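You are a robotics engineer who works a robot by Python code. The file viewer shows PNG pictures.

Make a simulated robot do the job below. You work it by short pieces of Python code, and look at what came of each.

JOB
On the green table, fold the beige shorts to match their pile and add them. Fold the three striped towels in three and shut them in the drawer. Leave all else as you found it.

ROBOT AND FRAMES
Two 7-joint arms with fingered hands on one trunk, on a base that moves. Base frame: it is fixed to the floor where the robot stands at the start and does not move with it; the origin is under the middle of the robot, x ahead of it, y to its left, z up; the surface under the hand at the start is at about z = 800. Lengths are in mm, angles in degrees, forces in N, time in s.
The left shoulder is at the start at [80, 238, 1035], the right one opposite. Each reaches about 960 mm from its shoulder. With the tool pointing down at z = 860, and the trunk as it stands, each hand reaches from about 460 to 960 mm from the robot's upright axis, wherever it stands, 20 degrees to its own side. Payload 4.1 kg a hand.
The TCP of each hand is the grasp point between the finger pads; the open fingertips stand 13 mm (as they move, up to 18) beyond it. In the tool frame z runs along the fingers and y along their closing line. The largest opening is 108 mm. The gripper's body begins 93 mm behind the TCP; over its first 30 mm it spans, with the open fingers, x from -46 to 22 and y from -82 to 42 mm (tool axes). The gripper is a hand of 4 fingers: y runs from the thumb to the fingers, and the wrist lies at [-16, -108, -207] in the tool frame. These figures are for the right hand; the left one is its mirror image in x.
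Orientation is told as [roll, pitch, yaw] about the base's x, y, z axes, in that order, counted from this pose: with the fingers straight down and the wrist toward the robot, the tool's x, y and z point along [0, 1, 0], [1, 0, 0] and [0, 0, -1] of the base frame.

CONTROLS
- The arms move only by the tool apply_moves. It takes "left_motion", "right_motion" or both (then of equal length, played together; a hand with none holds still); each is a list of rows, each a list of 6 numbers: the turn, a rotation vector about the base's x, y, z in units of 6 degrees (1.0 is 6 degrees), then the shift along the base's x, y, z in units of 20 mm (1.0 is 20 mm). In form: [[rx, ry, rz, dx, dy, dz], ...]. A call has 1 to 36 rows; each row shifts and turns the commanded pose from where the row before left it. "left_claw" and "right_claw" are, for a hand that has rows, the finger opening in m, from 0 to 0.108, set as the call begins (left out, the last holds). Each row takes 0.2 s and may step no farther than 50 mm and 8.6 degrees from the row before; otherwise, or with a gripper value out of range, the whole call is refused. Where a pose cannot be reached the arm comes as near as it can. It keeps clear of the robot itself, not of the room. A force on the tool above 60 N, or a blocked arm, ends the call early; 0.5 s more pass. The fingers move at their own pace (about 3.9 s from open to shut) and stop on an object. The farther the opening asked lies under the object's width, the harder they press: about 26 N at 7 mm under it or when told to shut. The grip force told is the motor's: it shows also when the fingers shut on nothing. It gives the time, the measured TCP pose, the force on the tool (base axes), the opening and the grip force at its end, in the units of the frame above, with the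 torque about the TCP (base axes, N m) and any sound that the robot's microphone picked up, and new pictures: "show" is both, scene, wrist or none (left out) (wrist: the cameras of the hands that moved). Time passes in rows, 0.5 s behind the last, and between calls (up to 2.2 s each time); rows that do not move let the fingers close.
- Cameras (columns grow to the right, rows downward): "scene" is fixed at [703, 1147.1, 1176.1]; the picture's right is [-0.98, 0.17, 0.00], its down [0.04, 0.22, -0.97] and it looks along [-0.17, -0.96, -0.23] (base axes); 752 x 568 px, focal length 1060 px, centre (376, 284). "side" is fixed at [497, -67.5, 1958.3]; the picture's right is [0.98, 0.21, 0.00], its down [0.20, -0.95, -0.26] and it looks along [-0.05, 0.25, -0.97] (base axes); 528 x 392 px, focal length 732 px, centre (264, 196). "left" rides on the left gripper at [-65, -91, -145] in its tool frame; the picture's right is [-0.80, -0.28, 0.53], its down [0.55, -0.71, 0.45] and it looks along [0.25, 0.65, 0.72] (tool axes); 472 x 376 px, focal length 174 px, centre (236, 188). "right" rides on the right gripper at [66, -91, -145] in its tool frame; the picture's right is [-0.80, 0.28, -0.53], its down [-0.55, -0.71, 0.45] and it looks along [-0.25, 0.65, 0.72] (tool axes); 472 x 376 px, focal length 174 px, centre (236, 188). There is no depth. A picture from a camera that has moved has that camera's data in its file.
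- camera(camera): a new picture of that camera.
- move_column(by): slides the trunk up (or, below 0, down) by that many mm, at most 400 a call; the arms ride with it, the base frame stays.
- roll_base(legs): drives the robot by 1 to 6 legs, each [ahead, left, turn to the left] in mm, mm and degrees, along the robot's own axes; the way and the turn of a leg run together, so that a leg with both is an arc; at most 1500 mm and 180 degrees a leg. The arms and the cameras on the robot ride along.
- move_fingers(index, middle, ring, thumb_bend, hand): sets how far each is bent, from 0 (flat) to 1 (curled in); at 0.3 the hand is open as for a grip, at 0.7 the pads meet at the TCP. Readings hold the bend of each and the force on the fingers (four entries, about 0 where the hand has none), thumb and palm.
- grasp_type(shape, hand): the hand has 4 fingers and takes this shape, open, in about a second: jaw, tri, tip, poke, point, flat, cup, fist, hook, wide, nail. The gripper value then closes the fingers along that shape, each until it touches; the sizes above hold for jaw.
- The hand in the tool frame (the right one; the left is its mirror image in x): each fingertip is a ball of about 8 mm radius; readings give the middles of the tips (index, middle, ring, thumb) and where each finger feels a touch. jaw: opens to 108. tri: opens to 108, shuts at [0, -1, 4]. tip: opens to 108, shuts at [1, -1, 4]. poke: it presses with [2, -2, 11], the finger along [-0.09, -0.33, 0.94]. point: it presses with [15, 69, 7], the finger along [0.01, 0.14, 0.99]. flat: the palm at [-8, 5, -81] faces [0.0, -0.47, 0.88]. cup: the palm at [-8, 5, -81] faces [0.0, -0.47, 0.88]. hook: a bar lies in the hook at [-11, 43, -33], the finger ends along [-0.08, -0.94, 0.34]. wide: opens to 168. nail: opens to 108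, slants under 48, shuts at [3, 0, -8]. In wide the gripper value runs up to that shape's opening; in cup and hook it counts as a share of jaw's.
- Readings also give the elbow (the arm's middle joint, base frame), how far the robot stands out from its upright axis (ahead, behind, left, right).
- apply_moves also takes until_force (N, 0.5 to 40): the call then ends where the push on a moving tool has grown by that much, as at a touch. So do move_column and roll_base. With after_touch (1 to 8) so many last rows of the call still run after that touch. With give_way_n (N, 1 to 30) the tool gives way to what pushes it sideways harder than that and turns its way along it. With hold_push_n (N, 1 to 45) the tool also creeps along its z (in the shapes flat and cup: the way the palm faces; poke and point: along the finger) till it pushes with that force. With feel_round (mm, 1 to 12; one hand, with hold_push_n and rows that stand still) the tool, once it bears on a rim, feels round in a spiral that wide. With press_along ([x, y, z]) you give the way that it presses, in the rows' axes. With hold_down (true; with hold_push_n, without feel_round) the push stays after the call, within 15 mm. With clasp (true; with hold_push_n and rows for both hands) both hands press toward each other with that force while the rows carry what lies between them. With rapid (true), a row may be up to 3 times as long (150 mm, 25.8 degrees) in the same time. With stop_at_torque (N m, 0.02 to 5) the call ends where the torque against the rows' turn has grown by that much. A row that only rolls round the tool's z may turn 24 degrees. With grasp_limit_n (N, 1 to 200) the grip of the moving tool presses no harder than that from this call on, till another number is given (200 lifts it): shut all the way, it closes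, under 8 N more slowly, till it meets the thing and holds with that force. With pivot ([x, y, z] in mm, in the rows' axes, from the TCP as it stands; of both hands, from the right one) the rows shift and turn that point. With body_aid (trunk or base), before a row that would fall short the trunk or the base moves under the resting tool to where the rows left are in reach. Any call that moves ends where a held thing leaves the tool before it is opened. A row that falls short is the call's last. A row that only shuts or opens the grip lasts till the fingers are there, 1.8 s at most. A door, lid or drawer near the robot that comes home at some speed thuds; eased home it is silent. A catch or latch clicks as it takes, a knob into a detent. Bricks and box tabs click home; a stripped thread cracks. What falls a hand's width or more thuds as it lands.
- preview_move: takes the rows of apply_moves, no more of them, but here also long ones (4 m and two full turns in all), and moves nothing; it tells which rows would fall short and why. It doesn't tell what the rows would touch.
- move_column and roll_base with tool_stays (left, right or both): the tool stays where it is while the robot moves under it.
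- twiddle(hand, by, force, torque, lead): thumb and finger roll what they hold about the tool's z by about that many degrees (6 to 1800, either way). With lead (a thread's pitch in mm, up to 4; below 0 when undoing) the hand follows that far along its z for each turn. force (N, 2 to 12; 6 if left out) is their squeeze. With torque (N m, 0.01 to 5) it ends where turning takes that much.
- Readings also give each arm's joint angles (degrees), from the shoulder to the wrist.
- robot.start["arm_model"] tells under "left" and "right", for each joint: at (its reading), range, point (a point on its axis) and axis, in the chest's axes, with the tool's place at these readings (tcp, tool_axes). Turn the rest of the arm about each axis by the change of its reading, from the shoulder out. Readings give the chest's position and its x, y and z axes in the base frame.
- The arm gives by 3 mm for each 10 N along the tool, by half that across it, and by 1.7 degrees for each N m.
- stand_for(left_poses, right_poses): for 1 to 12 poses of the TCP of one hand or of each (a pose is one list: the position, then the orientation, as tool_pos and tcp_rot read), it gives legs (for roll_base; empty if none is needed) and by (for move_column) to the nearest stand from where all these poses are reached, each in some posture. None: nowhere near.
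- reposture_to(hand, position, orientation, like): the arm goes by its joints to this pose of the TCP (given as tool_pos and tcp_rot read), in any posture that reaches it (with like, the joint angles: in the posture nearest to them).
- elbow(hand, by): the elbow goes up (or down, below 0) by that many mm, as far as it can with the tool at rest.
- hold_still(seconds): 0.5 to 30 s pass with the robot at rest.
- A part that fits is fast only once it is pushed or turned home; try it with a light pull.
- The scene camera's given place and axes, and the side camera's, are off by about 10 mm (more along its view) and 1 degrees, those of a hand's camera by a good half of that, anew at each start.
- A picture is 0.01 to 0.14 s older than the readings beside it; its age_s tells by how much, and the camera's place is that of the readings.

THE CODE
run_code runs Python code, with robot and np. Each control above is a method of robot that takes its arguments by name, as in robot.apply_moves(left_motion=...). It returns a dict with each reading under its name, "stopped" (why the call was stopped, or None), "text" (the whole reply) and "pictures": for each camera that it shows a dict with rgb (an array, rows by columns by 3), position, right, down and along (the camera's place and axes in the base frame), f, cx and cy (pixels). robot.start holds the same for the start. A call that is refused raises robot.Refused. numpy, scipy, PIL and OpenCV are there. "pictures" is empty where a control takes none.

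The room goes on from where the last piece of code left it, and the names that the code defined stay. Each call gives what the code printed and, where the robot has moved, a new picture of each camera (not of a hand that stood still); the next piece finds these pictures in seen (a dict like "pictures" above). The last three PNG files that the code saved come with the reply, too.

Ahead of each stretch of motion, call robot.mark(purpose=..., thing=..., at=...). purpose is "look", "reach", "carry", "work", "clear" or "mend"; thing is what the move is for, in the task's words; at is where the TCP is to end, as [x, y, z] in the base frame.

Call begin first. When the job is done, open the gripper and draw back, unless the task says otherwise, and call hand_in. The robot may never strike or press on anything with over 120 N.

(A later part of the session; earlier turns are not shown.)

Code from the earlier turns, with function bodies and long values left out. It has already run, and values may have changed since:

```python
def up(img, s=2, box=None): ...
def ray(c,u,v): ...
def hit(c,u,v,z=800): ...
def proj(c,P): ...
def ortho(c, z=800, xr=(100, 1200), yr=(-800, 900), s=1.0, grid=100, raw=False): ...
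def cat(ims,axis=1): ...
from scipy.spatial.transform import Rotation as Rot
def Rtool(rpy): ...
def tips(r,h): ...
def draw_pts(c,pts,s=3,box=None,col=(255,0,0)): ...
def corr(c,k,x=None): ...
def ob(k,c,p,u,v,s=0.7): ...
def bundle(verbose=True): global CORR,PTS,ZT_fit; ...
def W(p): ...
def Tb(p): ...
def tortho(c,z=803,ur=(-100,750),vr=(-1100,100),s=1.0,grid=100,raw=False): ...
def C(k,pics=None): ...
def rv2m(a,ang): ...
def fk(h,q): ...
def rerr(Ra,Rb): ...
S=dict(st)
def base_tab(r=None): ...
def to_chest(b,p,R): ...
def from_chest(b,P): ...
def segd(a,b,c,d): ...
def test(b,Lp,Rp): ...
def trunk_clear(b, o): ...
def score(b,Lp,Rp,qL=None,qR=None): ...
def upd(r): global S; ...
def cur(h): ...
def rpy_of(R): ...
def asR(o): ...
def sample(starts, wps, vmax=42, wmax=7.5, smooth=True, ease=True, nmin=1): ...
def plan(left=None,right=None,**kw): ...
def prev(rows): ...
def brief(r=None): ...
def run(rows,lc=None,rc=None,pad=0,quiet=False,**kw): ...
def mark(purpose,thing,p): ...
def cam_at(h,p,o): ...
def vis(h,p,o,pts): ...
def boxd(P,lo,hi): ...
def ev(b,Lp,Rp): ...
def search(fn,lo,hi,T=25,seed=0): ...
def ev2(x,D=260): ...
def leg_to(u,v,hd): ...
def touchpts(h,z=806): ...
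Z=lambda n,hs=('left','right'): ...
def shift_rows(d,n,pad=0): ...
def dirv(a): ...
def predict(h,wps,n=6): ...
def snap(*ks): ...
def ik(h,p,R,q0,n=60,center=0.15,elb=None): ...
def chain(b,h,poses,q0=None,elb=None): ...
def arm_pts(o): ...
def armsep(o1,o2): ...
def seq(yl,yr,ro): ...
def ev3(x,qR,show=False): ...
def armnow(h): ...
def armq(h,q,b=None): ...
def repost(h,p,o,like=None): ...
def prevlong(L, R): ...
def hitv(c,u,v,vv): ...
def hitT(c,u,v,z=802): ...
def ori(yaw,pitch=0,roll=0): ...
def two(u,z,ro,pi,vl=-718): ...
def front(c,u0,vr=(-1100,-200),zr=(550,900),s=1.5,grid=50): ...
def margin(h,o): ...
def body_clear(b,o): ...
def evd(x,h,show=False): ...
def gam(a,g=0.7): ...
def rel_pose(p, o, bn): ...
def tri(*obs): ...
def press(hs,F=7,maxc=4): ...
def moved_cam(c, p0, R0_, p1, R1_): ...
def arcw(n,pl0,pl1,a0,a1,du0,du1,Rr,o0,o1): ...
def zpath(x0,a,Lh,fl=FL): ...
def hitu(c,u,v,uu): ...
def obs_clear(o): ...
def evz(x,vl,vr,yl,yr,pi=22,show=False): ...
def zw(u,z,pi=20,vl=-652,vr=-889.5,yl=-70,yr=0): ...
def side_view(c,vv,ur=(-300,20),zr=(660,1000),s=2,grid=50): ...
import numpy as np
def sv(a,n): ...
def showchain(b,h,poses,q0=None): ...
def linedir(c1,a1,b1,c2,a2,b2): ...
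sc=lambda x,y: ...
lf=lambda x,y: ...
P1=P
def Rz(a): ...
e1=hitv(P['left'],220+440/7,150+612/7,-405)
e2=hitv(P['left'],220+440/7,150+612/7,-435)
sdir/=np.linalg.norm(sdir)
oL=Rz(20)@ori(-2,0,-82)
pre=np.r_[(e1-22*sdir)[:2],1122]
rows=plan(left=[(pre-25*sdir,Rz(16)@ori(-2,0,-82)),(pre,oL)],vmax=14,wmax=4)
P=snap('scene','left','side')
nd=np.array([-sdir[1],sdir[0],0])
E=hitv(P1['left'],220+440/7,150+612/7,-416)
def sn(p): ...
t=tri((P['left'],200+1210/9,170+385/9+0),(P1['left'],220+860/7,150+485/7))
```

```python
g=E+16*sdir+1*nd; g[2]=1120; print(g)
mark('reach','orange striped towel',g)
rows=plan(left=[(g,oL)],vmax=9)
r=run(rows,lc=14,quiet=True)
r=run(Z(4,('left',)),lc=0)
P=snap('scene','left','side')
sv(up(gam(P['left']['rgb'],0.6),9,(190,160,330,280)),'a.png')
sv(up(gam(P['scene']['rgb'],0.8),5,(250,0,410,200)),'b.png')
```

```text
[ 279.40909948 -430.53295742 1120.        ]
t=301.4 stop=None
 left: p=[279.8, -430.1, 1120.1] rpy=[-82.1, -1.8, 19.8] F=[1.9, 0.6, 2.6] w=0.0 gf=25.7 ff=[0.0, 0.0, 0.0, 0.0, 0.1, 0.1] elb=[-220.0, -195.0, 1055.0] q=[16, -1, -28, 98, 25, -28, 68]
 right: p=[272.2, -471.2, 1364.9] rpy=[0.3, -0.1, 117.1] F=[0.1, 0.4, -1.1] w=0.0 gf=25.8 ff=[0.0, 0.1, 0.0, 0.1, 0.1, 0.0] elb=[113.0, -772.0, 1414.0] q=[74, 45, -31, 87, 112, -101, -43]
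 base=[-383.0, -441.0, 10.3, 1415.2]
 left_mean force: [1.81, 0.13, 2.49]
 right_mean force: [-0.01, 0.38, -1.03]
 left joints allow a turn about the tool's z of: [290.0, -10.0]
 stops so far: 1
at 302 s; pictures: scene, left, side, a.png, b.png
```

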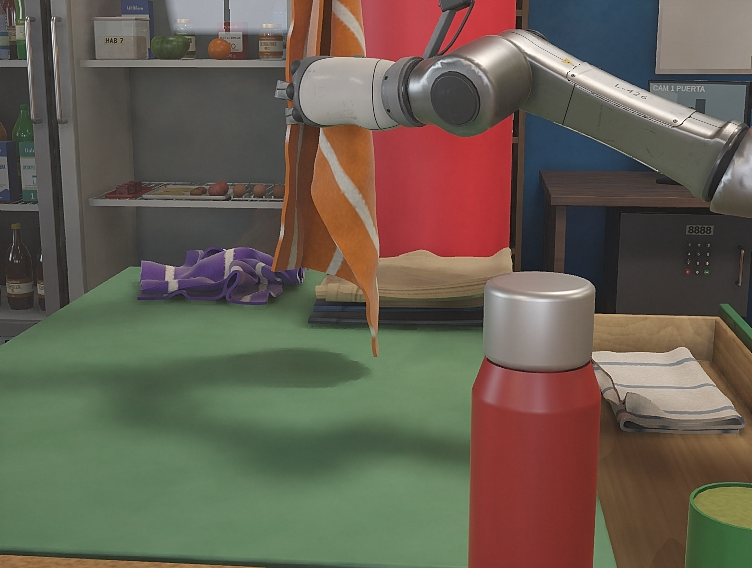

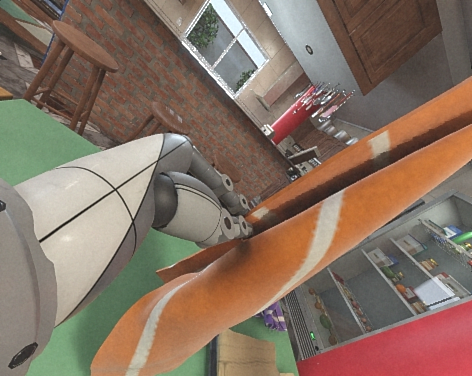

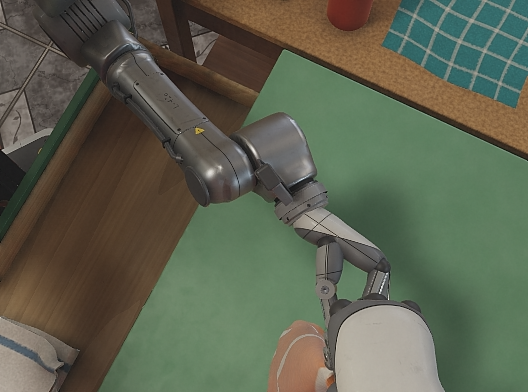

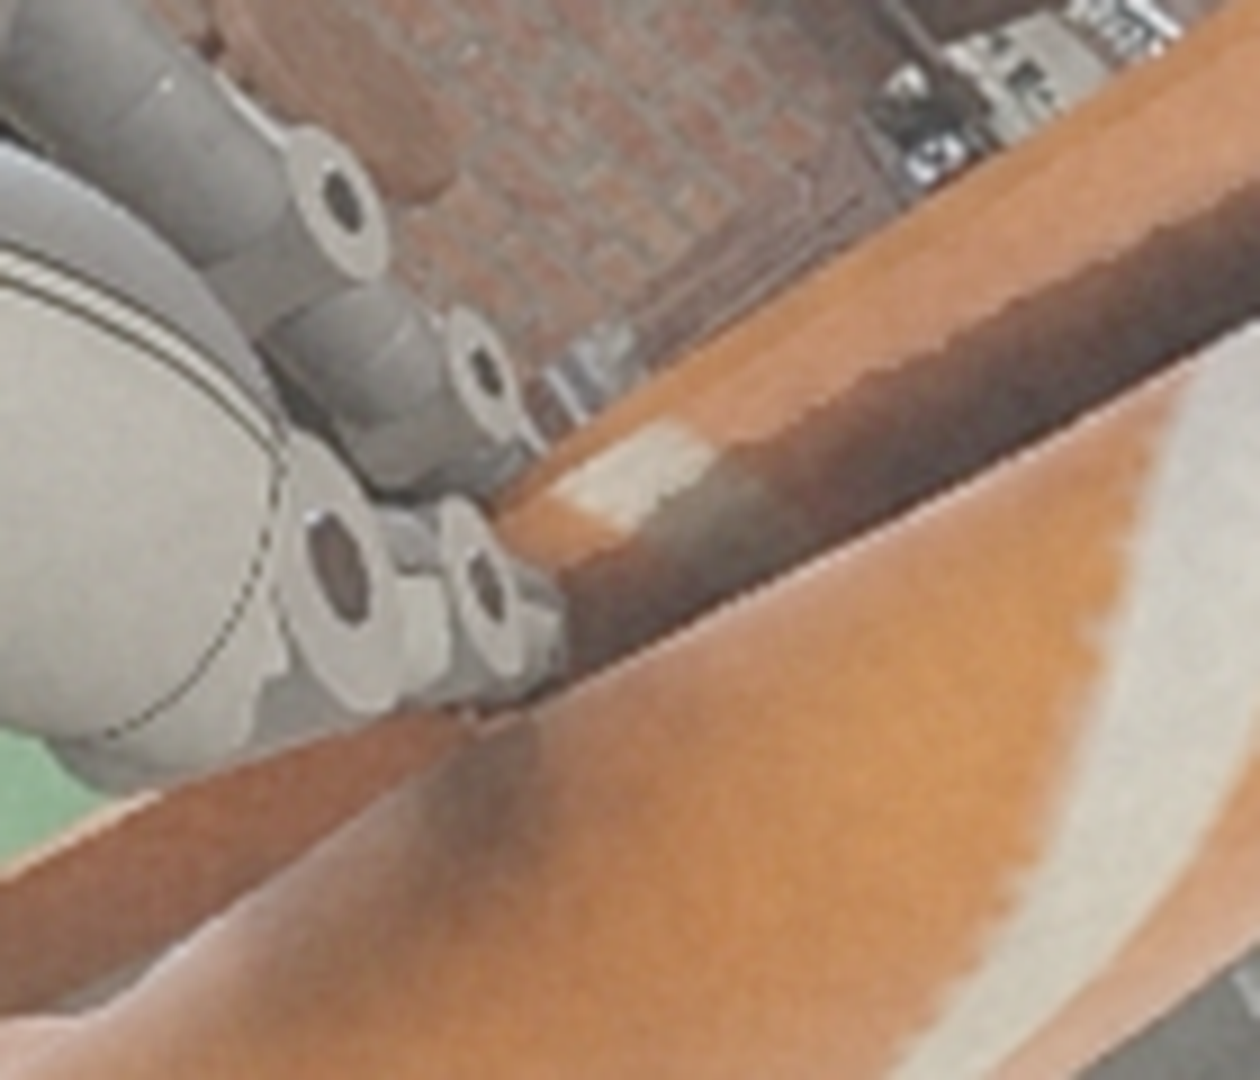

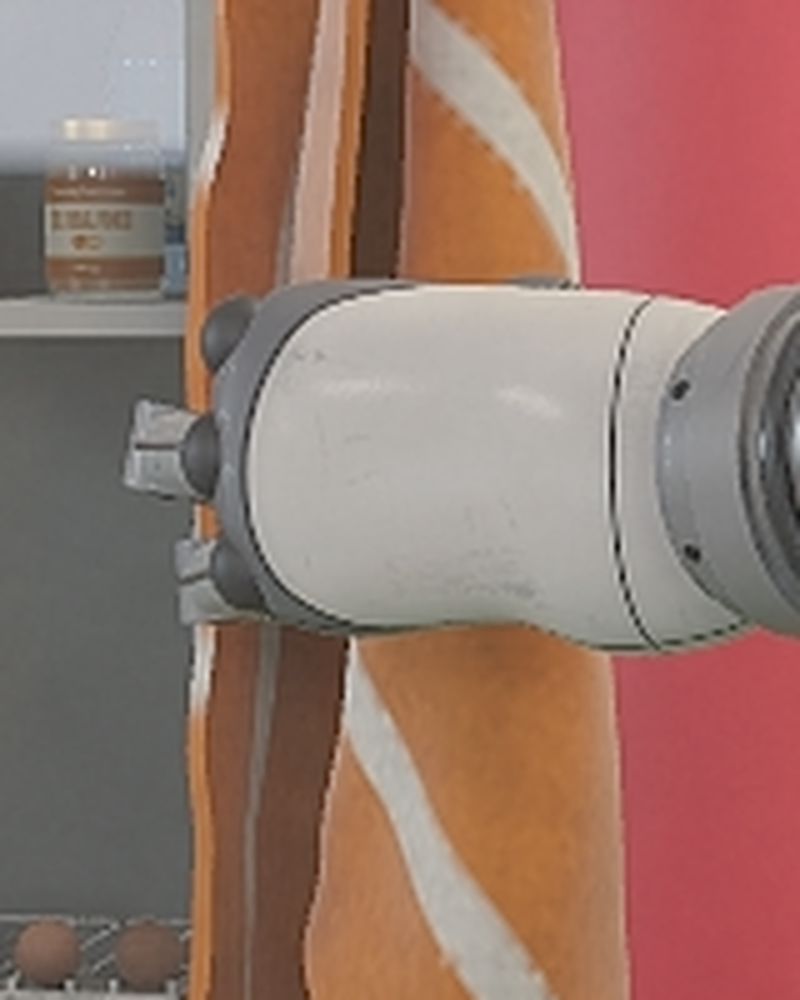

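```python
pR,RR_=cur('right'); pL,RL_=cur('left'); d=pL-pR; print(d,np.linalg.norm(d))
VL,VR=-303.,-545.
def swing(n=8,pR1=(150,VR,1310),yR1=74,D1=242,pit=8):
    a0=np.degrees(np.arctan2(d[1],-d[2])); D0=np.linalg.norm(d); Lw=[];Rw=[]
    for t in np.linspace(0,1,n+1)[1:]:
        a=a0+(90-a0)*t; D=D0-2+(D1-D0+2)*min(1,1.6*t); du=d[0]*(1-t); rr=np.sqrt(D*D-du*du)
        tz=t**1.6
        p=pR+(np.array(pR1)-pR)*np.array([t**1.5,t,tz])
        Rw.append((p,ori(117+(yR1-117)*min(1,1.3*t),pit*t*t)))
        Lw.append((p+[du,rr*np.sin(np.radians(a)),-rr*np.cos(np.radians(a))],Rot.from_euler('y',pit*t*t,degrees=True).as_matrix()@Rz(20*max(0,1-1.5*t))@ori(-2*(1-t),0,(a-90)*82/(90-a0))))
    return Lw,Rw
Lw,Rw=swing()
Lw+=[((-8,VL,1292),ori(0,20))]; Rw+=[((-8,VR,1292),ori(74,20))]
np.set_printoptions(suppress=True,precision=1)
a=predict('right',Rw); b=predict('left',Lw); print([round(armsep(x,y)) for x,y in zip(a,b)])
rows=plan(left=Lw,right=Rw,vmax=30,wmax=6); print(len(rows['left']))
print(prev(rows))
ZP=[(-228,1155,20),(-224,1133,20),(-198,1115,20),(-86,994,20),(-234,842,20),(-175,786,20),(-112,729,24)]
for bb in [(-603,-441,10.3,1278),(-603,-424,0,1278)]:
    print(bb)
    o1=showchain(np.array(bb),'right',[((u,VR,z),ori(74,pi)) for u,z,pi in ZP],a[-1][0])
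    o2=showchain(np.array(bb),'left',[((u,VL,z),ori(0,pi)) for u,z,pi in ZP],b[-1][0])
    print([round(armsep(x,y)) for x,y in zip(o1,o2)])
```

```text
[   7.58226652   41.12674598 -244.8       ] 248.34641128874824
right [ 266.8 -480.4 1362.9] err 0 elbow [ 102. -803. 1431.] wrist [ 319. -577. 1570.] obs 248 q [ 75.  52. -38.  91. 114. -93. -40.]
right [ 256.9 -489.7 1358.9] err 0 elbow [  88. -832. 1439.] wrist [ 299. -591. 1566.] obs 223 q [ 74.  57. -40.  97. 114. -86. -33.]
right [ 244.1 -498.9 1353.5] err 0 elbow [  74. -857. 1444.] wrist [ 276. -605. 1560.] obs 203 q [ 73.  61. -42. 103. 113. -80. -25.]
right [ 229.  -508.1 1346.8] err 0 elbow [  58. -880. 1447.] wrist [ 251. -617. 1553.] obs 187 q [ 71.  65. -43. 109. 111. -76. -17.]
right [ 211.8 -517.3 1339. ] err 0 elbow [  41. -902. 1451.] wrist [ 224. -627. 1546.] obs 175 q [ 70.  69. -44. 116. 109. -72.  -8.]
right [ 192.8 -526.6 1330.3] err 0 elbow [  24. -921. 1455.] wrist [ 197. -635. 1538.] obs 166 q [ 68.  73. -44. 122. 106. -68.   2.]
right [ 172.2 -535.8 1320.6] err 0 elbow [  10. -934. 1456.] wrist [ 180. -644. 1528.] obs 162 q [ 66.  76. -44. 125. 106. -67.   4.]
right [ 150. -545. 1310.] err 0 elbow [  -4. -947. 1457.] wrist [ 165. -653. 1517.] obs 161 q [ 64.  78. -43. 129. 108. -65.   4.]
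right (-8, -545.0, 1292) err 81 elbow [ -57. -983. 1471.] wrist [  90. -675. 1503.] obs 171 q [ 56.  87. -36. 142. 117. -59.  18.]
left [ 273.4 -398.2 1131.8] err 0 elbow [-194. -132. 1071.] wrist [ 113. -234. 1178.] obs 266 q [ 21.   8. -31. 103.  26. -39.  72.]
left [ 262.6 -368.7 1146.4] err 0 elbow [-170.  -77. 1098.] wrist [ 117. -206. 1230.] obs 240 q [ 26.  17. -32. 108.  30. -50.  74.]
left [ 248.9 -343.2 1166. ] err 0 elbow [-145.  -31. 1134.] wrist [ 118. -189. 1284.] obs 233 q [ 32.  24. -34. 113.  35. -60.  74.]
left [ 232.8 -322.7 1189.9] err 0 elbow [-119.    5. 1178.] wrist [ 117. -183. 1338.] obs 224 q [ 39.  31. -36. 117.  41. -69.  73.]
left [ 214.6 -308.1 1217.4] err 0 elbow [ -94.   32. 1232.] wrist [ 113. -189. 1392.] obs 237 q [ 47.  37. -39. 121.  48. -77.  73.]
left [ 194.7 -299.3 1247. ] err 0 elbow [ -69.   48. 1296.] wrist [ 102. -211. 1443.] obs 276 q [ 56.  42. -45. 124.  53. -85.  76.]
left [ 173.1 -297.5 1278.3] err 0 elbow [ -45.   51. 1373.] wrist [  87. -244. 1489.] obs 341 q [ 68.  46. -53. 127.  60. -91.  81.]
left [ 150. -303. 1310.] err 0 elbow [ -28.   35. 1462.] wrist [  72. -287. 1530.] obs 427 q [ 83.  48. -62. 129.  70. -94.  85.]
left (-8, -303.0, 1292) err 64 elbow [ -56.   59. 1508.] wrist [   1. -279. 1535.] obs 474 q [ 89.  55. -63. 142.  89. -92. 103.]
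[390, 384, 376, 367, 355, 341, 325, 308, 322]
23
left hand would fall short: row 22, 23 (row 22: joint 4, 6 at its end (1 is at the shoulder); short by 20.0 mm and 1.0 degrees; another posture of the arm reaches the last pose; with body_aid the robot looks for a place from which the rows are in reach)
left fingertips at the last pose, as now bent (base frame): [[334.0, 185.0, 1286.0], [339.0, 200.0, 1284.0], [340.0, 222.0, 1292.0], [324.0, 196.0, 1290.0]]
right fingertips at the last pose, as now bent (base frame): [[261.0, -30.0, 1292.0], [277.0, -35.0, 1285.0], [292.0, -51.0, 1282.0], [263.0, -44.0, 1290.0]]
(-603, -441, 10.3, 1278)
right [-228. -545. 1155.] err 74.8 elb [-269. -981. 1297.] wr [-131. -674. 1364.] obs 353 q [ 48.  83. -26. 142. 115. -64.  21.]
right [-224. -545. 1133.] err 73.8 elb [-266. -978. 1261.] wr [-126. -674. 1337.] obs 351 q [ 42.  78. -23. 142. 110. -67.  21.]
right [-198. -545. 1115.] err 33.4 elb [-257. -970. 1245.] wr [-122. -662. 1315.] obs 346 q [ 42.  76. -27. 142. 107. -68.  18.]
right [ -86. -545.  994.] err 0.0 elb [-228. -933. 1185.] wr [ -29. -653. 1193.] obs 338 q [ 41.  65. -43. 123.  96. -66.  -1.]
right [-234. -545.  842.] err 0.0 elb [-319. -960. 1104.] wr [-177. -653. 1041.] obs 407 q [ 19.  63. -56. 136.  64. -53.   6.]
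right [-175. -545.  786.] err 0.0 elb [-295. -931. 1083.] wr [-118. -653.  985.] obs 397 q [ 23.  58. -57. 120.  71. -50.  -5.]
right [-112. -545.  729.] err 0.0 elb [-260. -881. 1059.] wr [ -41. -653.  924.] obs 388 q [ 29.  49. -57.  99.  85. -53. -21.]
left [-228. -303. 1155.] err 72.7 elb [-299.   53. 1444.] wr [-219. -278. 1402.] obs 407 q [103.  59. -79. 142.  89. -79. 103.]
left [-224. -303. 1133.] err 76.3 elb [-294.   51. 1439.] wr [-213. -278. 1378.] obs 407 q [102.  58. -84. 142.  84. -76. 104.]
left [-198. -303. 1115.] err 33.8 elb [-281.   45. 1423.] wr [-210. -283. 1351.] obs 407 q [100.  56. -86. 142.  80. -75. 102.]
left [ -86. -303.  994.] err 0.0 elb [-240.   25. 1301.] wr [-117. -287. 1226.] obs 365 q [ 83.  45. -89. 123.  64. -73.  90.]
left [-234. -303.  842.] err 0.0 elb [-311.   48. 1120.] wr [-265. -287. 1074.] obs 198 q [ 53.  42. -94. 134.  30. -85.  99.]
left [-175. -303.  786.] err 0.0 elb [-324.   28. 1078.] wr [-206. -287. 1018.] obs 166 q [ 47.  37. -88. 118.  30. -79.  87.]
left [-112. -303.  729.] err 0.0 elb [-311.  -14. 1055.] wr [-127. -287.  962.] obs 167 q [ 46.  30. -83.  98.  37. -71.  75.]
[322, 322, 314, 308, 308, 308, 308]
(-603, -424, 0, 1278)
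right [-228. -545. 1155.] err 10.1 elb [-288. -969. 1288.] wr [-165. -656. 1355.] obs 375 q [ 62.  71. -39. 142. 114. -67.  17.]
right [-224. -545. 1133.] err 10.4 elb [-289. -969. 1273.] wr [-161. -656. 1333.] obs 376 q [ 59.  70. -41. 142. 110. -67.  16.]
right [-198. -545. 1115.] err 0.0 elb [-281. -963. 1264.] wr [-141. -653. 1314.] obs 372 q [ 59.  68. -45. 139. 108. -67.  13.]
right [ -86. -545.  994.] err 0.0 elb [-248. -919. 1196.] wr [ -29. -653. 1193.] obs 358 q [ 55.  56. -55. 115.  99. -66.  -6.]
right [-234. -545.  842.] err 0.0 elb [-339. -950. 1106.] wr [-177. -653. 1041.] obs 429 q [ 33.  57. -66. 130.  70. -54.   2.]
right [-175. -545.  786.] err 0.0 elb [-317. -917. 1081.] wr [-118. -653.  985.] obs 419 q [ 35.  50. -65. 114.  77. -53. -10.]
right [-112. -545.  729.] err 0.0 elb [-285. -859. 1052.] wr [ -41. -653.  924.] obs 410 q [ 38.  40. -63.  90.  88. -57. -26.]
left [-228. -303. 1155.] err 140.4 elb [-259.   66. 1435.] wr [-180. -268. 1419.] obs 450 q [ 99.  69. -75. 142.  92. -82. 109.]
left [-224. -303. 1133.] err 148.8 elb [-255.   64. 1430.] wr [-172. -267. 1393.] obs 450 q [ 99.  69. -81. 142.  86. -80. 110.]
left [-198. -303. 1115.] err 109.0 elb [-242.   57. 1416.] wr [-168. -274. 1362.] obs 450 q [ 97.  67. -84. 142.  81. -79. 108.]
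left [ -86. -303.  994.] err 0.0 elb [-202.   37. 1300.] wr [-117. -287. 1226.] obs 344 q [ 78.  56. -88. 131.  62. -76.  96.]
left [-234. -303.  842.] err 0.0 elb [-271.   52. 1112.] wr [-265. -287. 1074.] obs 190 q [ 46.  49. -92. 139.  26. -88. 104.]
left [-175. -303.  786.] err 0.0 elb [-286.   39. 1077.] wr [-206. -287. 1018.] obs 160 q [ 41.  45. -85. 124.  26. -81.  93.]
left [-112. -303.  729.] err 0.0 elb [-276.    6. 1056.] wr [-127. -287.  962.] obs 156 q [ 41.  39. -80. 105.  34. -72.  82.]
[316, 317, 312, 308, 308, 308, 308]
at 303 s; pictures: scene, side
```

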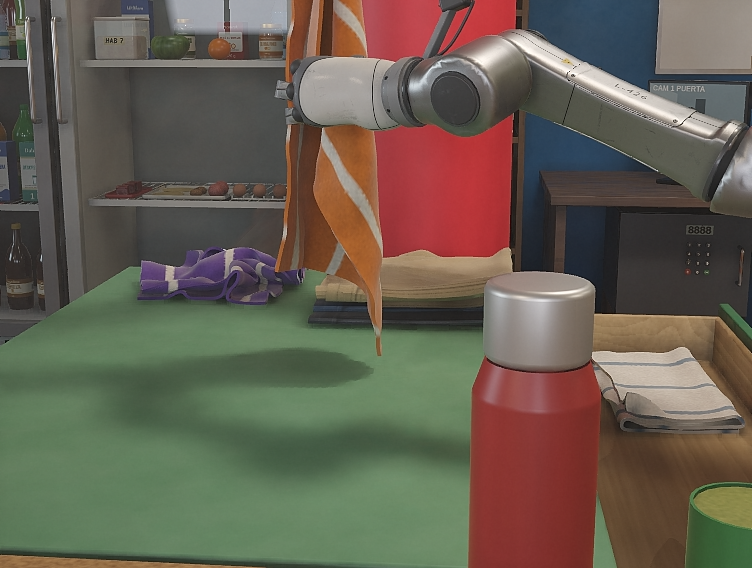

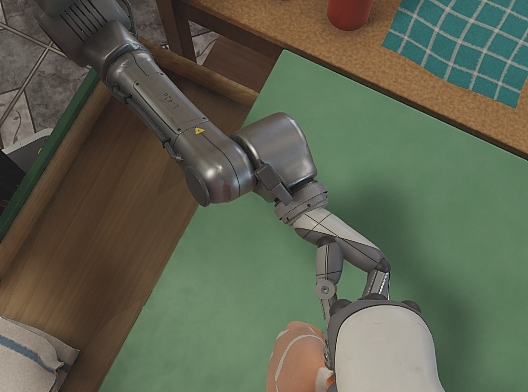

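```python
qa=a[-2][0]; qb=b[-2][0]
def tryb(bb,VL,VR,pis,yr=74,yl=0,show=False):
    ZP=[(-226,1155),(-222,1133),(-196,1115),(-86,994),(-234,842),(-175,786),(-112,729)]
    o1=chain(np.array(bb,float),'right',[((u,VR,z),ori(yr,pi)) for (u,z),pi in zip(ZP,pis)],qa)
    o2=chain(np.array(bb,float),'left',[((u,VL,z),ori(yl,pi)) for (u,z),pi in zip(ZP,pis)],qb)
    print(bb,VL,'err',round(max(o[1] for o in o1)),round(max(o[1] for o in o2)),'q4R',[round(o[0][3]) for o in o1],'q4L',[round(o[0][3]) for o in o2],'q6L',round(min(o[0][5] for o in o2)),'q7L',round(max(o[0][6] for o in o2)),'obs',round(min(obs_clear(o) for o in o1+o2)))
    return o1,o2
print({k:np.round(j['range']) for k,j in enumerate(robot.start['arm_model']['left']['joints'])} if 'joints' in robot.start['arm_model']['left'] else robot.start['arm_model']['left'].keys())
for bb in [(-610,-441,10,1278),(-610,-480,10,1278),(-610,-560,10,1278),(-610,-640,13,1278),(-610,-735,13,1278)]:
    for pis in [[20]*6+[24],[32,32,32,26,26,24,24]]:
        tryb(bb,-303,-545,pis)
for bb in [(-610,-441,10,1278),(-610,-500,10,1278),(-603,-577,13,1260)]:
    for pis in [[20]*6+[24],[32,32,32,26,26,24,24]]:
        tryb(bb,-147,-389,pis)
```

```text
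dict_keys(['at', 'range', 'point', 'axis', 'slides', 'tcp', 'tool_axes'])
(-610, -441, 10, 1278) -303 err 59 62 q4R [142, 142, 142, 121, 134, 119, 97] q4L [142, 142, 142, 122, 133, 117, 97] q6L -84 q7L 103 obs 168
(-610, -441, 10, 1278) -303 err 0 0 q4R [140, 140, 136, 117, 131, 116, 97] q4L [139, 139, 135, 118, 131, 116, 97] q6L -81 q7L 97 obs 171
(-610, -480, 10, 1278) -303 err 61 77 q4R [142, 142, 142, 121, 134, 118, 97] q4L [142, 142, 142, 123, 134, 119, 99] q6L -82 q7L 97 obs 179
(-610, -480, 10, 1278) -303 err 0 0 q4R [141, 141, 136, 117, 131, 116, 97] q4L [141, 141, 137, 119, 132, 117, 99] q6L -79 q7L 93 obs 183
(-610, -560, 10, 1278) -303 err 35 79 q4R [142, 142, 141, 119, 130, 115, 94] q4L [142, 142, 142, 124, 135, 120, 99] q6L -82 q7L 84 obs 217
(-610, -560, 10, 1278) -303 err 0 0 q4R [138, 138, 134, 114, 127, 113, 94] q4L [141, 141, 137, 119, 133, 118, 99] q6L -82 q7L 82 obs 218
(-610, -640, 13, 1278) -303 err 0 27 q4R [142, 141, 138, 116, 126, 111, 90] q4L [142, 142, 141, 119, 131, 116, 95] q6L -80 q7L 72 obs 211
(-610, -640, 13, 1278) -303 err 0 0 q4R [135, 135, 131, 112, 123, 109, 90] q4L [136, 136, 132, 115, 129, 114, 95] q6L -83 q7L 70 obs 212
(-610, -735, 13, 1278) -303 err 0 0 q4R [131, 131, 127, 106, 115, 101, 79] q4L [137, 137, 134, 113, 126, 111, 90] q6L -76 q7L 58 obs 190
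(-610, -735, 13, 1278) -303 err 0 0 q4R [125, 125, 121, 102, 113, 99, 79] q4L [129, 130, 126, 108, 123, 109, 90] q6L -84 q7L 56 obs 192
(-610, -441, 10, 1278) -147 err 10 67 q4R [142, 142, 139, 117, 127, 113, 91] q4L [142, 142, 142, 123, 134, 119, 99] q6L -82 q7L 79 obs 130
(-610, -441, 10, 1278) -147 err 0 0 q4R [136, 136, 132, 112, 125, 110, 91] q4L [140, 140, 136, 119, 132, 118, 99] q6L -83 q7L 77 obs 131
(-610, -500, 10, 1278) -147 err 0 35 q4R [138, 137, 134, 112, 122, 108, 86] q4L [142, 142, 142, 121, 132, 117, 97] q6L -80 q7L 71 obs 153
(-610, -500, 10, 1278) -147 err 0 0 q4R [131, 131, 127, 107, 119, 105, 86] q4L [137, 138, 134, 116, 130, 116, 97] q6L -84 q7L 69 obs 154
(-603, -577, 13, 1260) -147 err 0 0 q4R [131, 132, 128, 108, 118, 105, 84] q4L [137, 138, 135, 115, 129, 114, 94] q6L -78 q7L 59 obs 183
(-603, -577, 13, 1260) -147 err 0 0 q4R [126, 126, 122, 104, 116, 103, 84] q4L [130, 130, 126, 111, 126, 112, 94] q6L -86 q7L 57 obs 184
at 303 s; pictures: none, as the robot has not moved
```

```python
for bb in [(-610,-482,10.3,1278),(-610,-482,10.3,1230),(-610,-482,10.3,1190)]:
    o1,o2=tryb(bb,-303,-545,[36,36,35,28,28,26,24])
    print([o[2][3].round() for o in o2])
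Lw,Rw=swing(pR1=(150,VR+42,1310),pit=12)
Lw+=[((70,VL+42,1295),ori(0,24))]; Rw+=[((70,VR+42,1295),ori(74,24))]
a=predict('right',Rw[-2:]); b=predict('left',Lw)
rows=plan(left=Lw,right=Rw,vmax=28,wmax=6); print(len(rows['left']))
print(prev(rows))
```

```text
(-610, -482, 10.3, 1278) -303 err 0 0 q4R [138, 138, 134, 115, 130, 115, 97] q4L [137, 138, 134, 117, 131, 116, 98] q6L -80 q7L 92 obs 184
[array([-318.,   29., 1434.]), array([-314.,   25., 1436.]), array([-303.,   20., 1423.]), array([-258.,   -2., 1312.]), array([-324.,   33., 1154.]), array([-330.,    9., 1106.]), array([-328.,  -30., 1064.])]
(-610, -482, 10.3, 1230) -303 err 0 0 q4R [136, 137, 133, 117, 135, 121, 104] q4L [135, 135, 132, 118, 137, 122, 106] q6L -82 q7L 95 obs 166
[array([-332.,   25., 1416.]), array([-330.,   21., 1419.]), array([-316.,   16., 1407.]), array([-262.,   -2., 1304.]), array([-308.,   38., 1154.]), array([-312.,   19., 1101.]), array([-311.,  -14., 1055.])]
(-610, -482, 10.3, 1190) -303 err 0 0 q4R [134, 135, 132, 117, 139, 125, 109] q4L [131, 132, 130, 119, 140, 127, 111] q6L -85 q7L 97 obs 156
[array([-344.,   21., 1398.]), array([-342.,   18., 1400.]), array([-328.,   13., 1389.]), array([-268.,   -4., 1295.]), array([-299.,   40., 1155.]), array([-300.,   25., 1099.]), array([-298.,   -3., 1049.])]
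right [ 150. -503. 1310.] err 0 elbow [  38. -905. 1405.] wrist [ 179. -611. 1516.] obs 173 q [ 60.  66. -36. 126. 104. -75.  12.]
right (70, -503.0, 1295) err 0 elbow [  22. -922. 1404.] wrist [ 141. -611. 1490.] obs 166 q [ 58.  69. -36. 133. 113. -72.  19.]
left [ 273.4 -392.9 1131.8] err 0 elbow [-194. -128. 1072.] wrist [ 113. -228. 1178.] obs 263 q [ 21.   9. -30. 103.  27. -39.  72.]
left [ 262.6 -358.2 1146.4] err 0 elbow [-171.  -68. 1100.] wrist [ 117. -195. 1230.] obs 236 q [ 26.  18. -32. 109.  32. -49.  73.]
left [ 248.9 -327.4 1166. ] err 0 elbow [-148.  -19. 1139.] wrist [ 119. -173. 1285.] obs 228 q [ 32.  26. -33. 113.  38. -60.  73.]
left [ 232.8 -301.7 1189.9] err 0 elbow [-125.   20. 1186.] wrist [ 120. -162. 1340.] obs 226 q [ 39.  34. -35. 117.  45. -69.  72.]
left [ 214.6 -281.9 1217.4] err 0 elbow [-103.   50. 1242.] wrist [ 118. -163. 1395.] obs 246 q [ 46.  40. -38. 120.  52. -76.  71.]
left [ 194.7 -267.8 1247. ] err 0 elbow [ -83.   68. 1307.] wrist [ 109. -179. 1446.] obs 288 q [ 56.  46. -43. 123.  59. -83.  74.]
left [ 173.1 -260.7 1278.3] err 0 elbow [ -64.   74. 1382.] wrist [  98. -207. 1494.] obs 352 q [ 67.  50. -51. 126.  66. -89.  77.]
left [ 150. -261. 1310.] err 0 elbow [ -51.   62. 1464.] wrist [  87. -245. 1535.] obs 429 q [ 82.  53. -60. 127.  75. -93.  79.]
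left (70, -261.0, 1295) err 0 elbow [ -70.   75. 1504.] wrist [  55. -245. 1528.] obs 471 q [ 87.  58. -66. 134.  91. -89.  85.]
18
every row is in reach
left fingertips at the last pose, as now bent (base frame): [[420.0, 206.0, 1288.0], [425.0, 221.0, 1286.0], [427.0, 242.0, 1295.0], [410.0, 216.0, 1293.0]]
right fingertips at the last pose, as now bent (base frame): [[348.0, -10.0, 1296.0], [363.0, -16.0, 1287.0], [377.0, -31.0, 1284.0], [349.0, -24.0, 1293.0]]
at 303 s; pictures: scene, side
```

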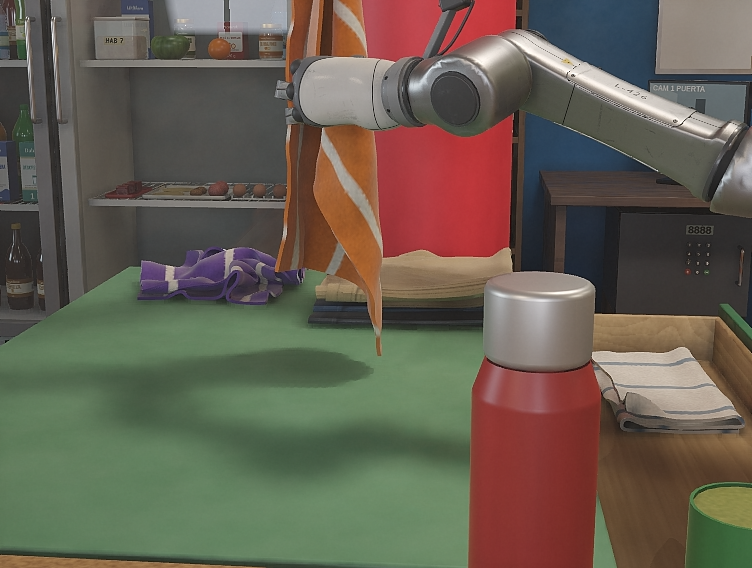

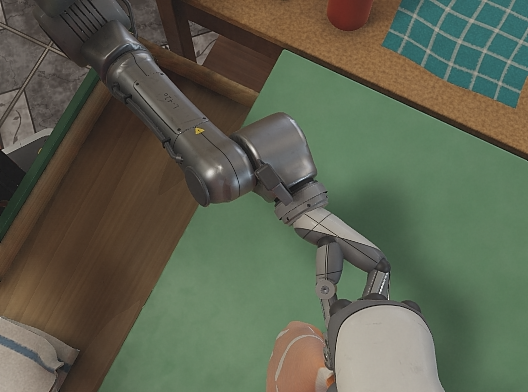

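```python
Lw,Rw=swing(pR1=(150,VR+42,1312),pit=14)
Lw+=[((4,VL+42,1295),ori(0,36))]; Rw+=[((4,VR+42,1295),ori(74,36))]
rows=plan(left=Lw,right=Rw,vmax=24,wmax=5); print(len(rows['left']))
tx=prevlong(Lw,Rw) if False else None
r0=robot.preview_move(left_motion=np.round(rows['left'],4).tolist(),right_motion=np.round(rows['right'],4).tolist())
print(r0['text'][:400])
if 'short' not in r0['text']:
    mark('work','orange striped towel',(4,VL+42,1295))
    r=run(rows,pad=2)
```

```text
28
every row is in reach
left fingertips at the last pose, as now bent (base frame): [[354.0, 223.0, 1288.0], [359.0, 238.0, 1286.0], [363.0, 259.0, 1295.0], [346.0, 234.0, 1295.0]]
right fingertips at the last pose, as now bent (base frame): [[284.0, 7.0, 1297.0], [298.0, 3.0, 1286.0], [311.0, -13.0, 1279.0], [285.0, -6.0, 1294.0]]
t=309.0 stop=None
 left: p=[3.8, -260.7, 1294.9] rpy=[0.1, 35.9, 0.2] F=[-1.1, -2.6, 3.5] w=0.0 gf=25.9 ff=[0.0, 0.0, 0.0, 0.0, 0.0, 0.0] elb=[-64.0, 79.0, 1462.0] q=[80, 56, -52, 138, 104, -100, 90]
 right: p=[3.8, -502.2, 1295.0] rpy=[35.1, 9.2, 77.0] F=[1.1, 0.5, 0.0] w=0.0 gf=25.6 ff=[0.0, 0.0, 0.0, 0.0, 0.1, 0.0] elb=[15.0, -925.0, 1370.0] q=[51, 67, -28, 139, 120, -74, 28]
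 base=[-383.0, -441.0, 10.3, 1415.1]
 left_mean force: [-1.49, -2.54, 3.65]
 right_mean force: [1.12, -0.06, 0.19]
 left joints allow a turn about the tool's z of: [170.0, -130.0]
 right joints allow a turn about the tool's z of: [20.0, -200.0]
 stops so far: 1
at 309 s; pictures: scene, right, left, side
```

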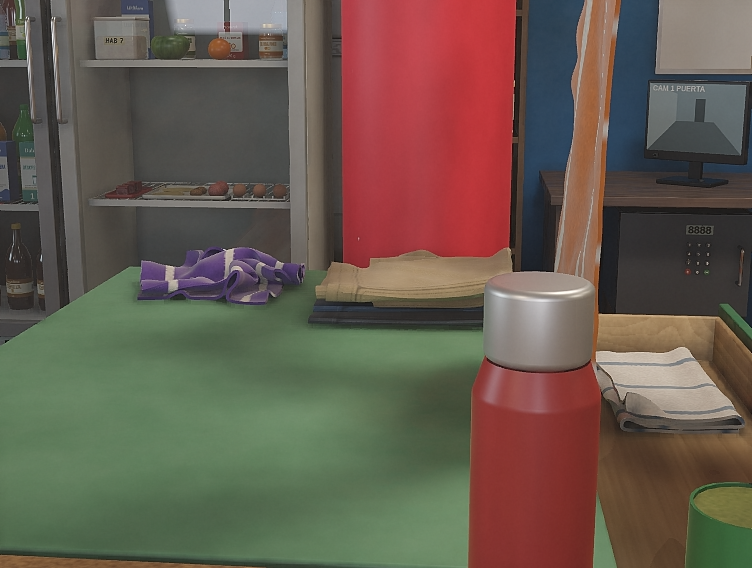

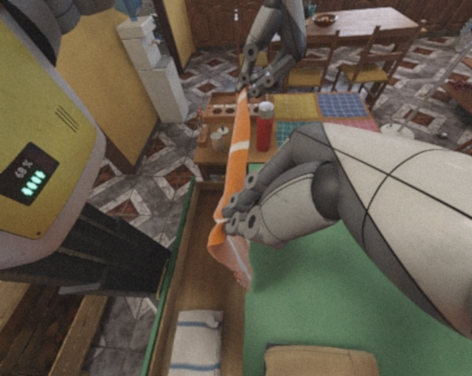

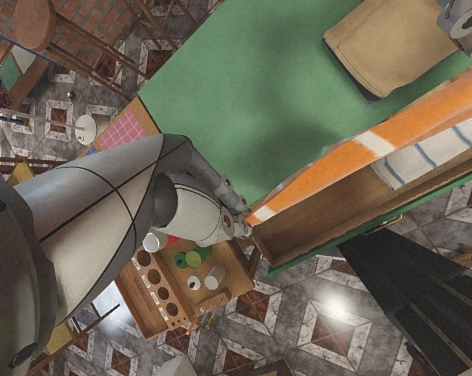

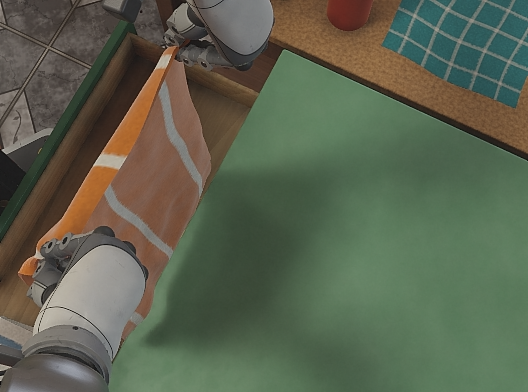

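```python
mark('carry','orange striped towel',(-218,VL,1295))
r=upd(robot.roll_base(legs=[[-226,0,0]])); brief(r)
```

```text
t=311.9 stop=None
 left: p=[-218.6, -300.2, 1295.3] rpy=[0.1, 35.9, 0.2] F=[-0.2, -3.6, 3.2] w=0.0 gf=25.7 ff=[0.0, 0.0, 0.0, 0.0, 0.0, 0.0] elb=[-286.0, 39.0, 1462.0] q=[80, 56, -52, 138, 104, -100, 90]
 right: p=[-218.7, -541.8, 1295.4] rpy=[35.1, 9.2, 77.0] F=[0.5, 1.0, -0.1] w=0.0 gf=26.4 ff=[0.0, 0.0, 0.2, 0.0, 0.1, 0.1] elb=[-207.0, -964.0, 1370.0] q=[51, 66, -28, 139, 120, -74, 28]
 base=[-606.6, -476.8, 10.0, 1415.2]
 stops so far: 1
at 312 s; pictures: scene, right, left, side
```

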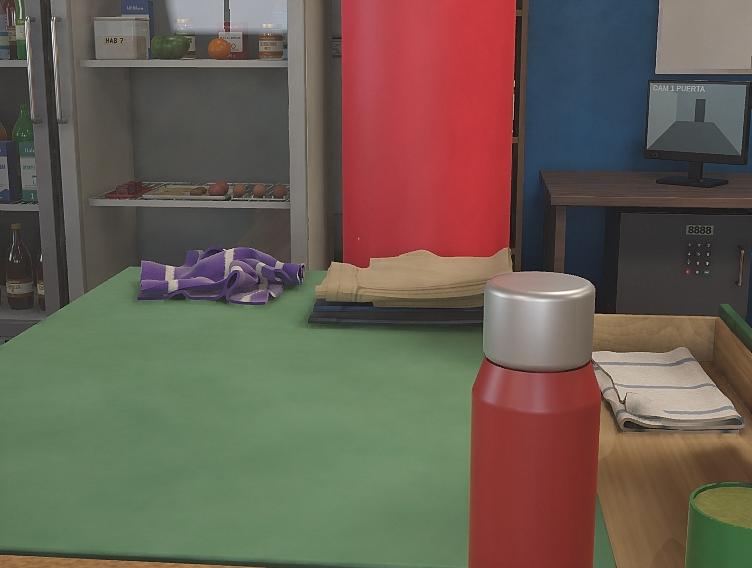

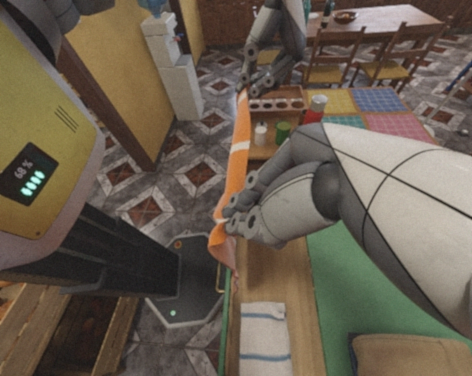

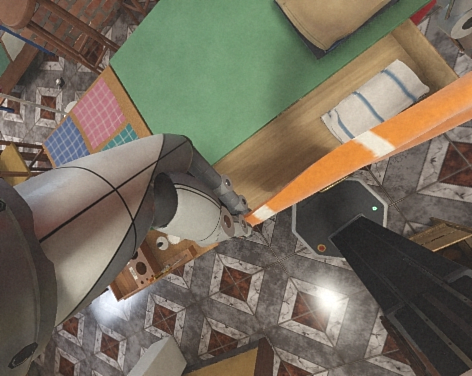

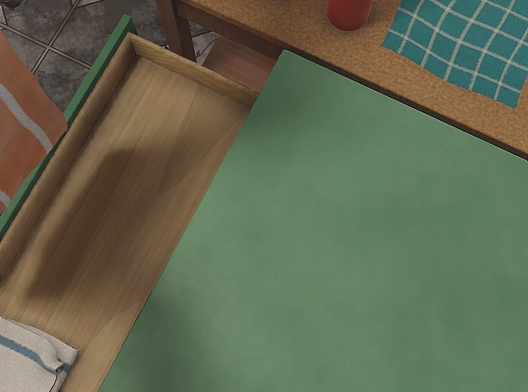

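```python
P=snap('scene','side','left','right')
sv(up(gam(P['side']['rgb'],0.8),4,(0,0,160,330)),'a.png')
sv(up(gam(P['right']['rgb'],0.8),5,(170,150,330,376)),'b.png')
sv(up(gam(P['scene']['rgb'],0.8),3,(600,0,752,480)),'c.png')
```

```text
at 316 s; pictures: a.png, b.png, c.png
```

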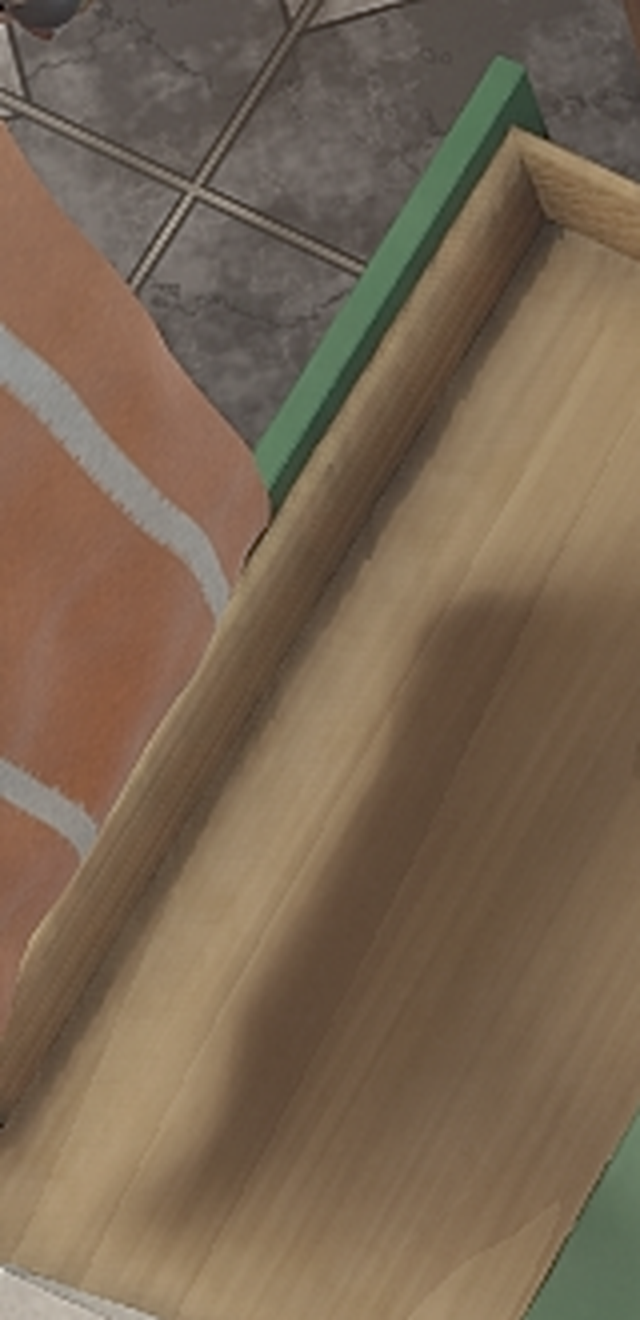

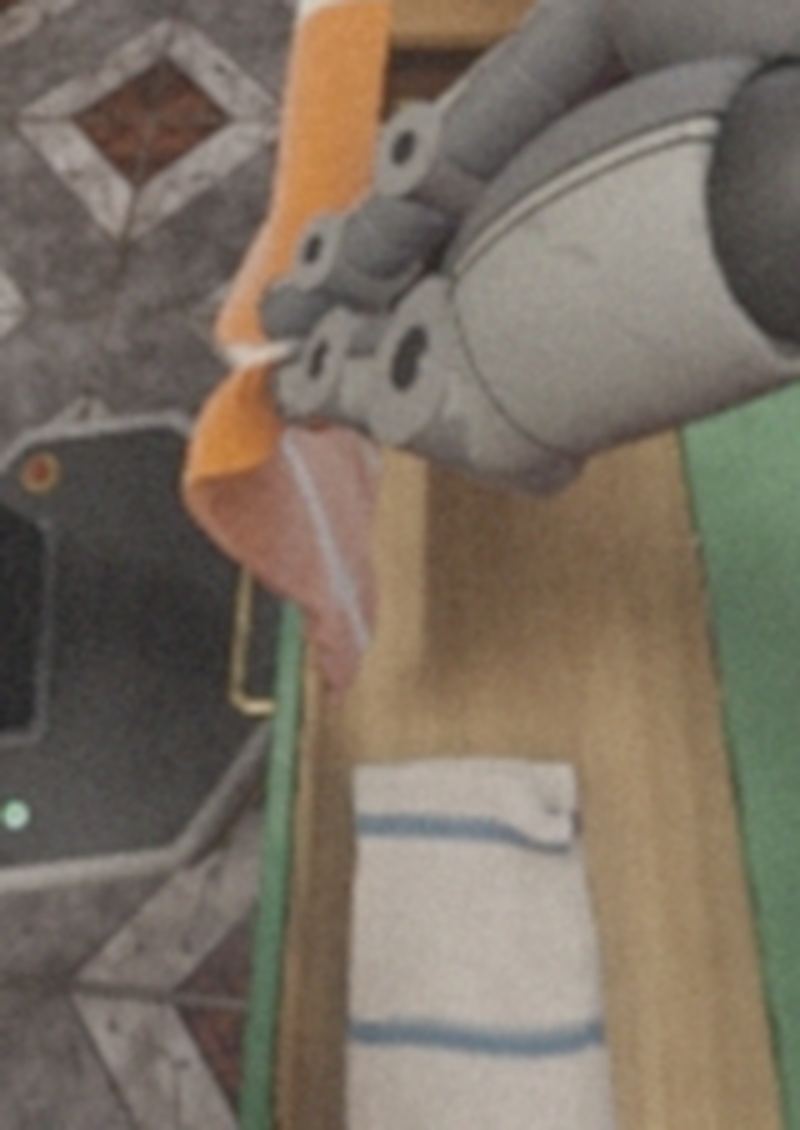

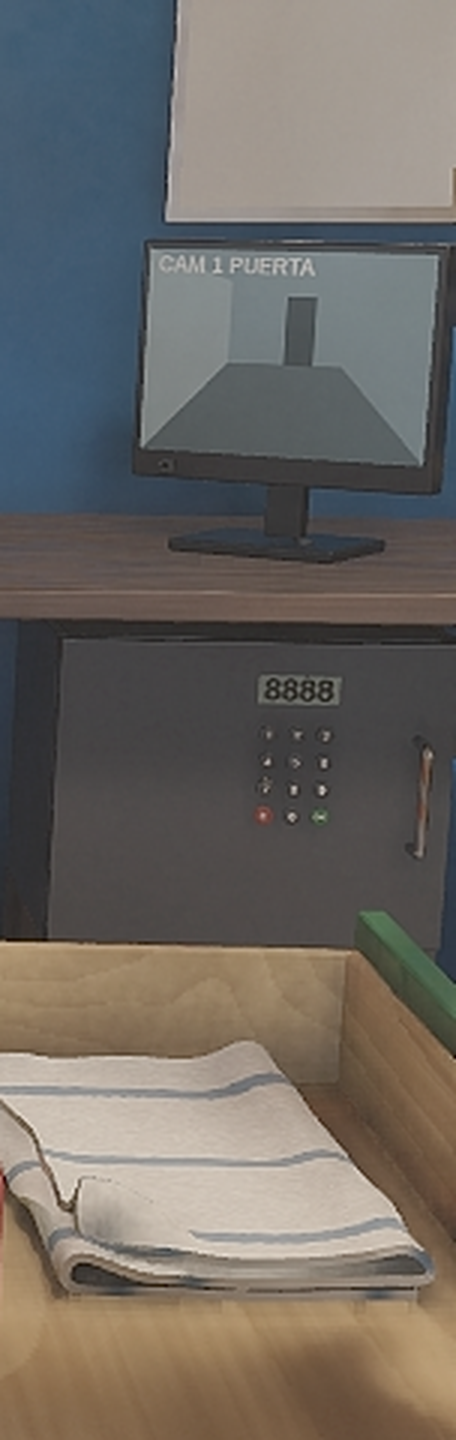

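```python
for nm,c,px in [('sideLcorner',P['side'],(270/4,505/4)),('sideLstripe',P['side'],(222/4,632/4)),('sideMid',P['side'],(90/4,852/4)),('sideR',P['side'],(22/4,970/4)),('rCorner',P['right'],(170+338/5,150+697/5)),('rStripe',P['right'],(170+368/5,150+645/5)),('rEdge',P['right'],(170+376/5,150+560/5)),('rEdge2',P['right'],(170+378/5,150+470/5))]:
    print(nm,[hitT(c,*px,z)[:2].round() for z in(825,845,865)])
print('white left edge',[hitT(P['right'],170+x/5,150+y/5,700).round() for x,y in[(355,768),(575,765)]])
print(Tb(P['right']['position']),Tb(P['left']['position']))
for nm,px in dict(tip=(375,357)).items(): print([hitv(P1['scene'],*px,vv).round() for vv in(-400,-430,-460)])
print(tri((P1['scene'],375,357),(P1['left'],183,348)))
print('long corner',tri((P1['scene'],277.5,272),(P1['left'],207,276)))
```

```text
sideLcorner [array([-250., -289.]), array([-242., -293.]), array([-233., -297.])]
sideLstripe [array([-240., -344.]), array([-232., -347.]), array([-224., -350.])]
sideMid [array([-241., -446.]), array([-232., -447.]), array([-224., -449.])]
sideR [array([-240., -499.]), array([-232., -499.]), array([-224., -499.])]
rCorner [array([-246., -576.]), array([-245., -577.]), array([-244., -578.])]
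rStripe [array([-228., -546.]), array([-228., -548.]), array([-227., -550.])]
rEdge [array([-225., -494.]), array([-224., -498.]), array([-224., -502.])]
rEdge2 [array([-225., -434.]), array([-225., -440.]), array([-224., -445.])]
white left edge [array([-240., -612.,  700.]), array([ -83., -601.,  700.])]
[-206.  -612.5 1455.4] [-204.7 -362.4 1463.8]
[array([ 212., -400.,  837.]), array([ 215., -430.,  829.]), array([ 218., -460.,  820.])]
(array([ 218.4, -456.7,  820.7]), [1.1, 1.1])
long corner (array([ 323.7, -467.8,  912.9]), [6.9, 6.9])
at 316 s; pictures: none, as the robot has not moved
```

```python
Ph=P
mark('work','orange striped towel',(-218,VL,1175))
r=upd(robot.move_column(by=-120)); brief(r)
```

```text
t=317.7 stop=None
 left: p=[-218.4, -300.6, 1175.5] rpy=[0.1, 35.9, 0.2] F=[0.5, -2.6, 1.9] w=0.0 gf=26.4 ff=[0.0, 0.0, 0.0, 0.1, 0.0, 0.0] elb=[-286.0, 39.0, 1343.0] q=[80, 56, -52, 138, 104, -100, 90]
 right: p=[-218.7, -541.6, 1175.6] rpy=[35.1, 9.2, 77.0] F=[0.9, -0.3, 0.8] w=0.0 gf=26.0 ff=[0.1, 0.0, 0.0, 0.0, 0.1, 0.0] elb=[-207.0, -964.0, 1250.0] q=[50, 66, -28, 139, 120, -74, 28]
 base=[-606.4, -476.8, 10.0, 1297.4]
 stops so far: 1
at 318 s; pictures: scene, right, left, side
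```

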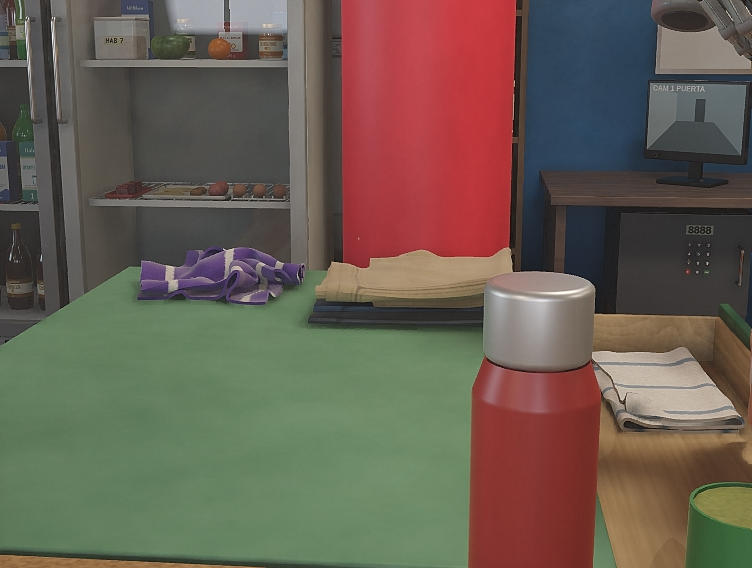

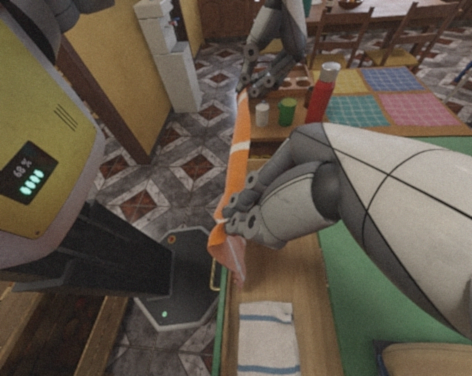

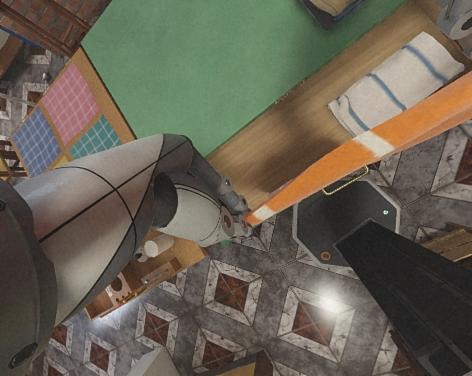

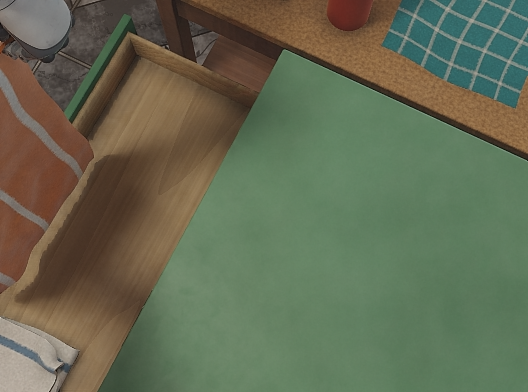

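```python
P=snap('scene','side','left','right')
sv(cat([up(gam(q['side']['rgb'],0.8),4,(0,40,180,340)) for q in (Ph,P)]),'a.png')
sv(up(gam(P['right']['rgb'],0.8),5,(170,150,330,376)),'b.png')
sv(up(gam(P['scene']['rgb'],0.8),5,(600,280,752,500)),'c.png')
```

```text
at 319 s; pictures: a.png, b.png, c.png
```

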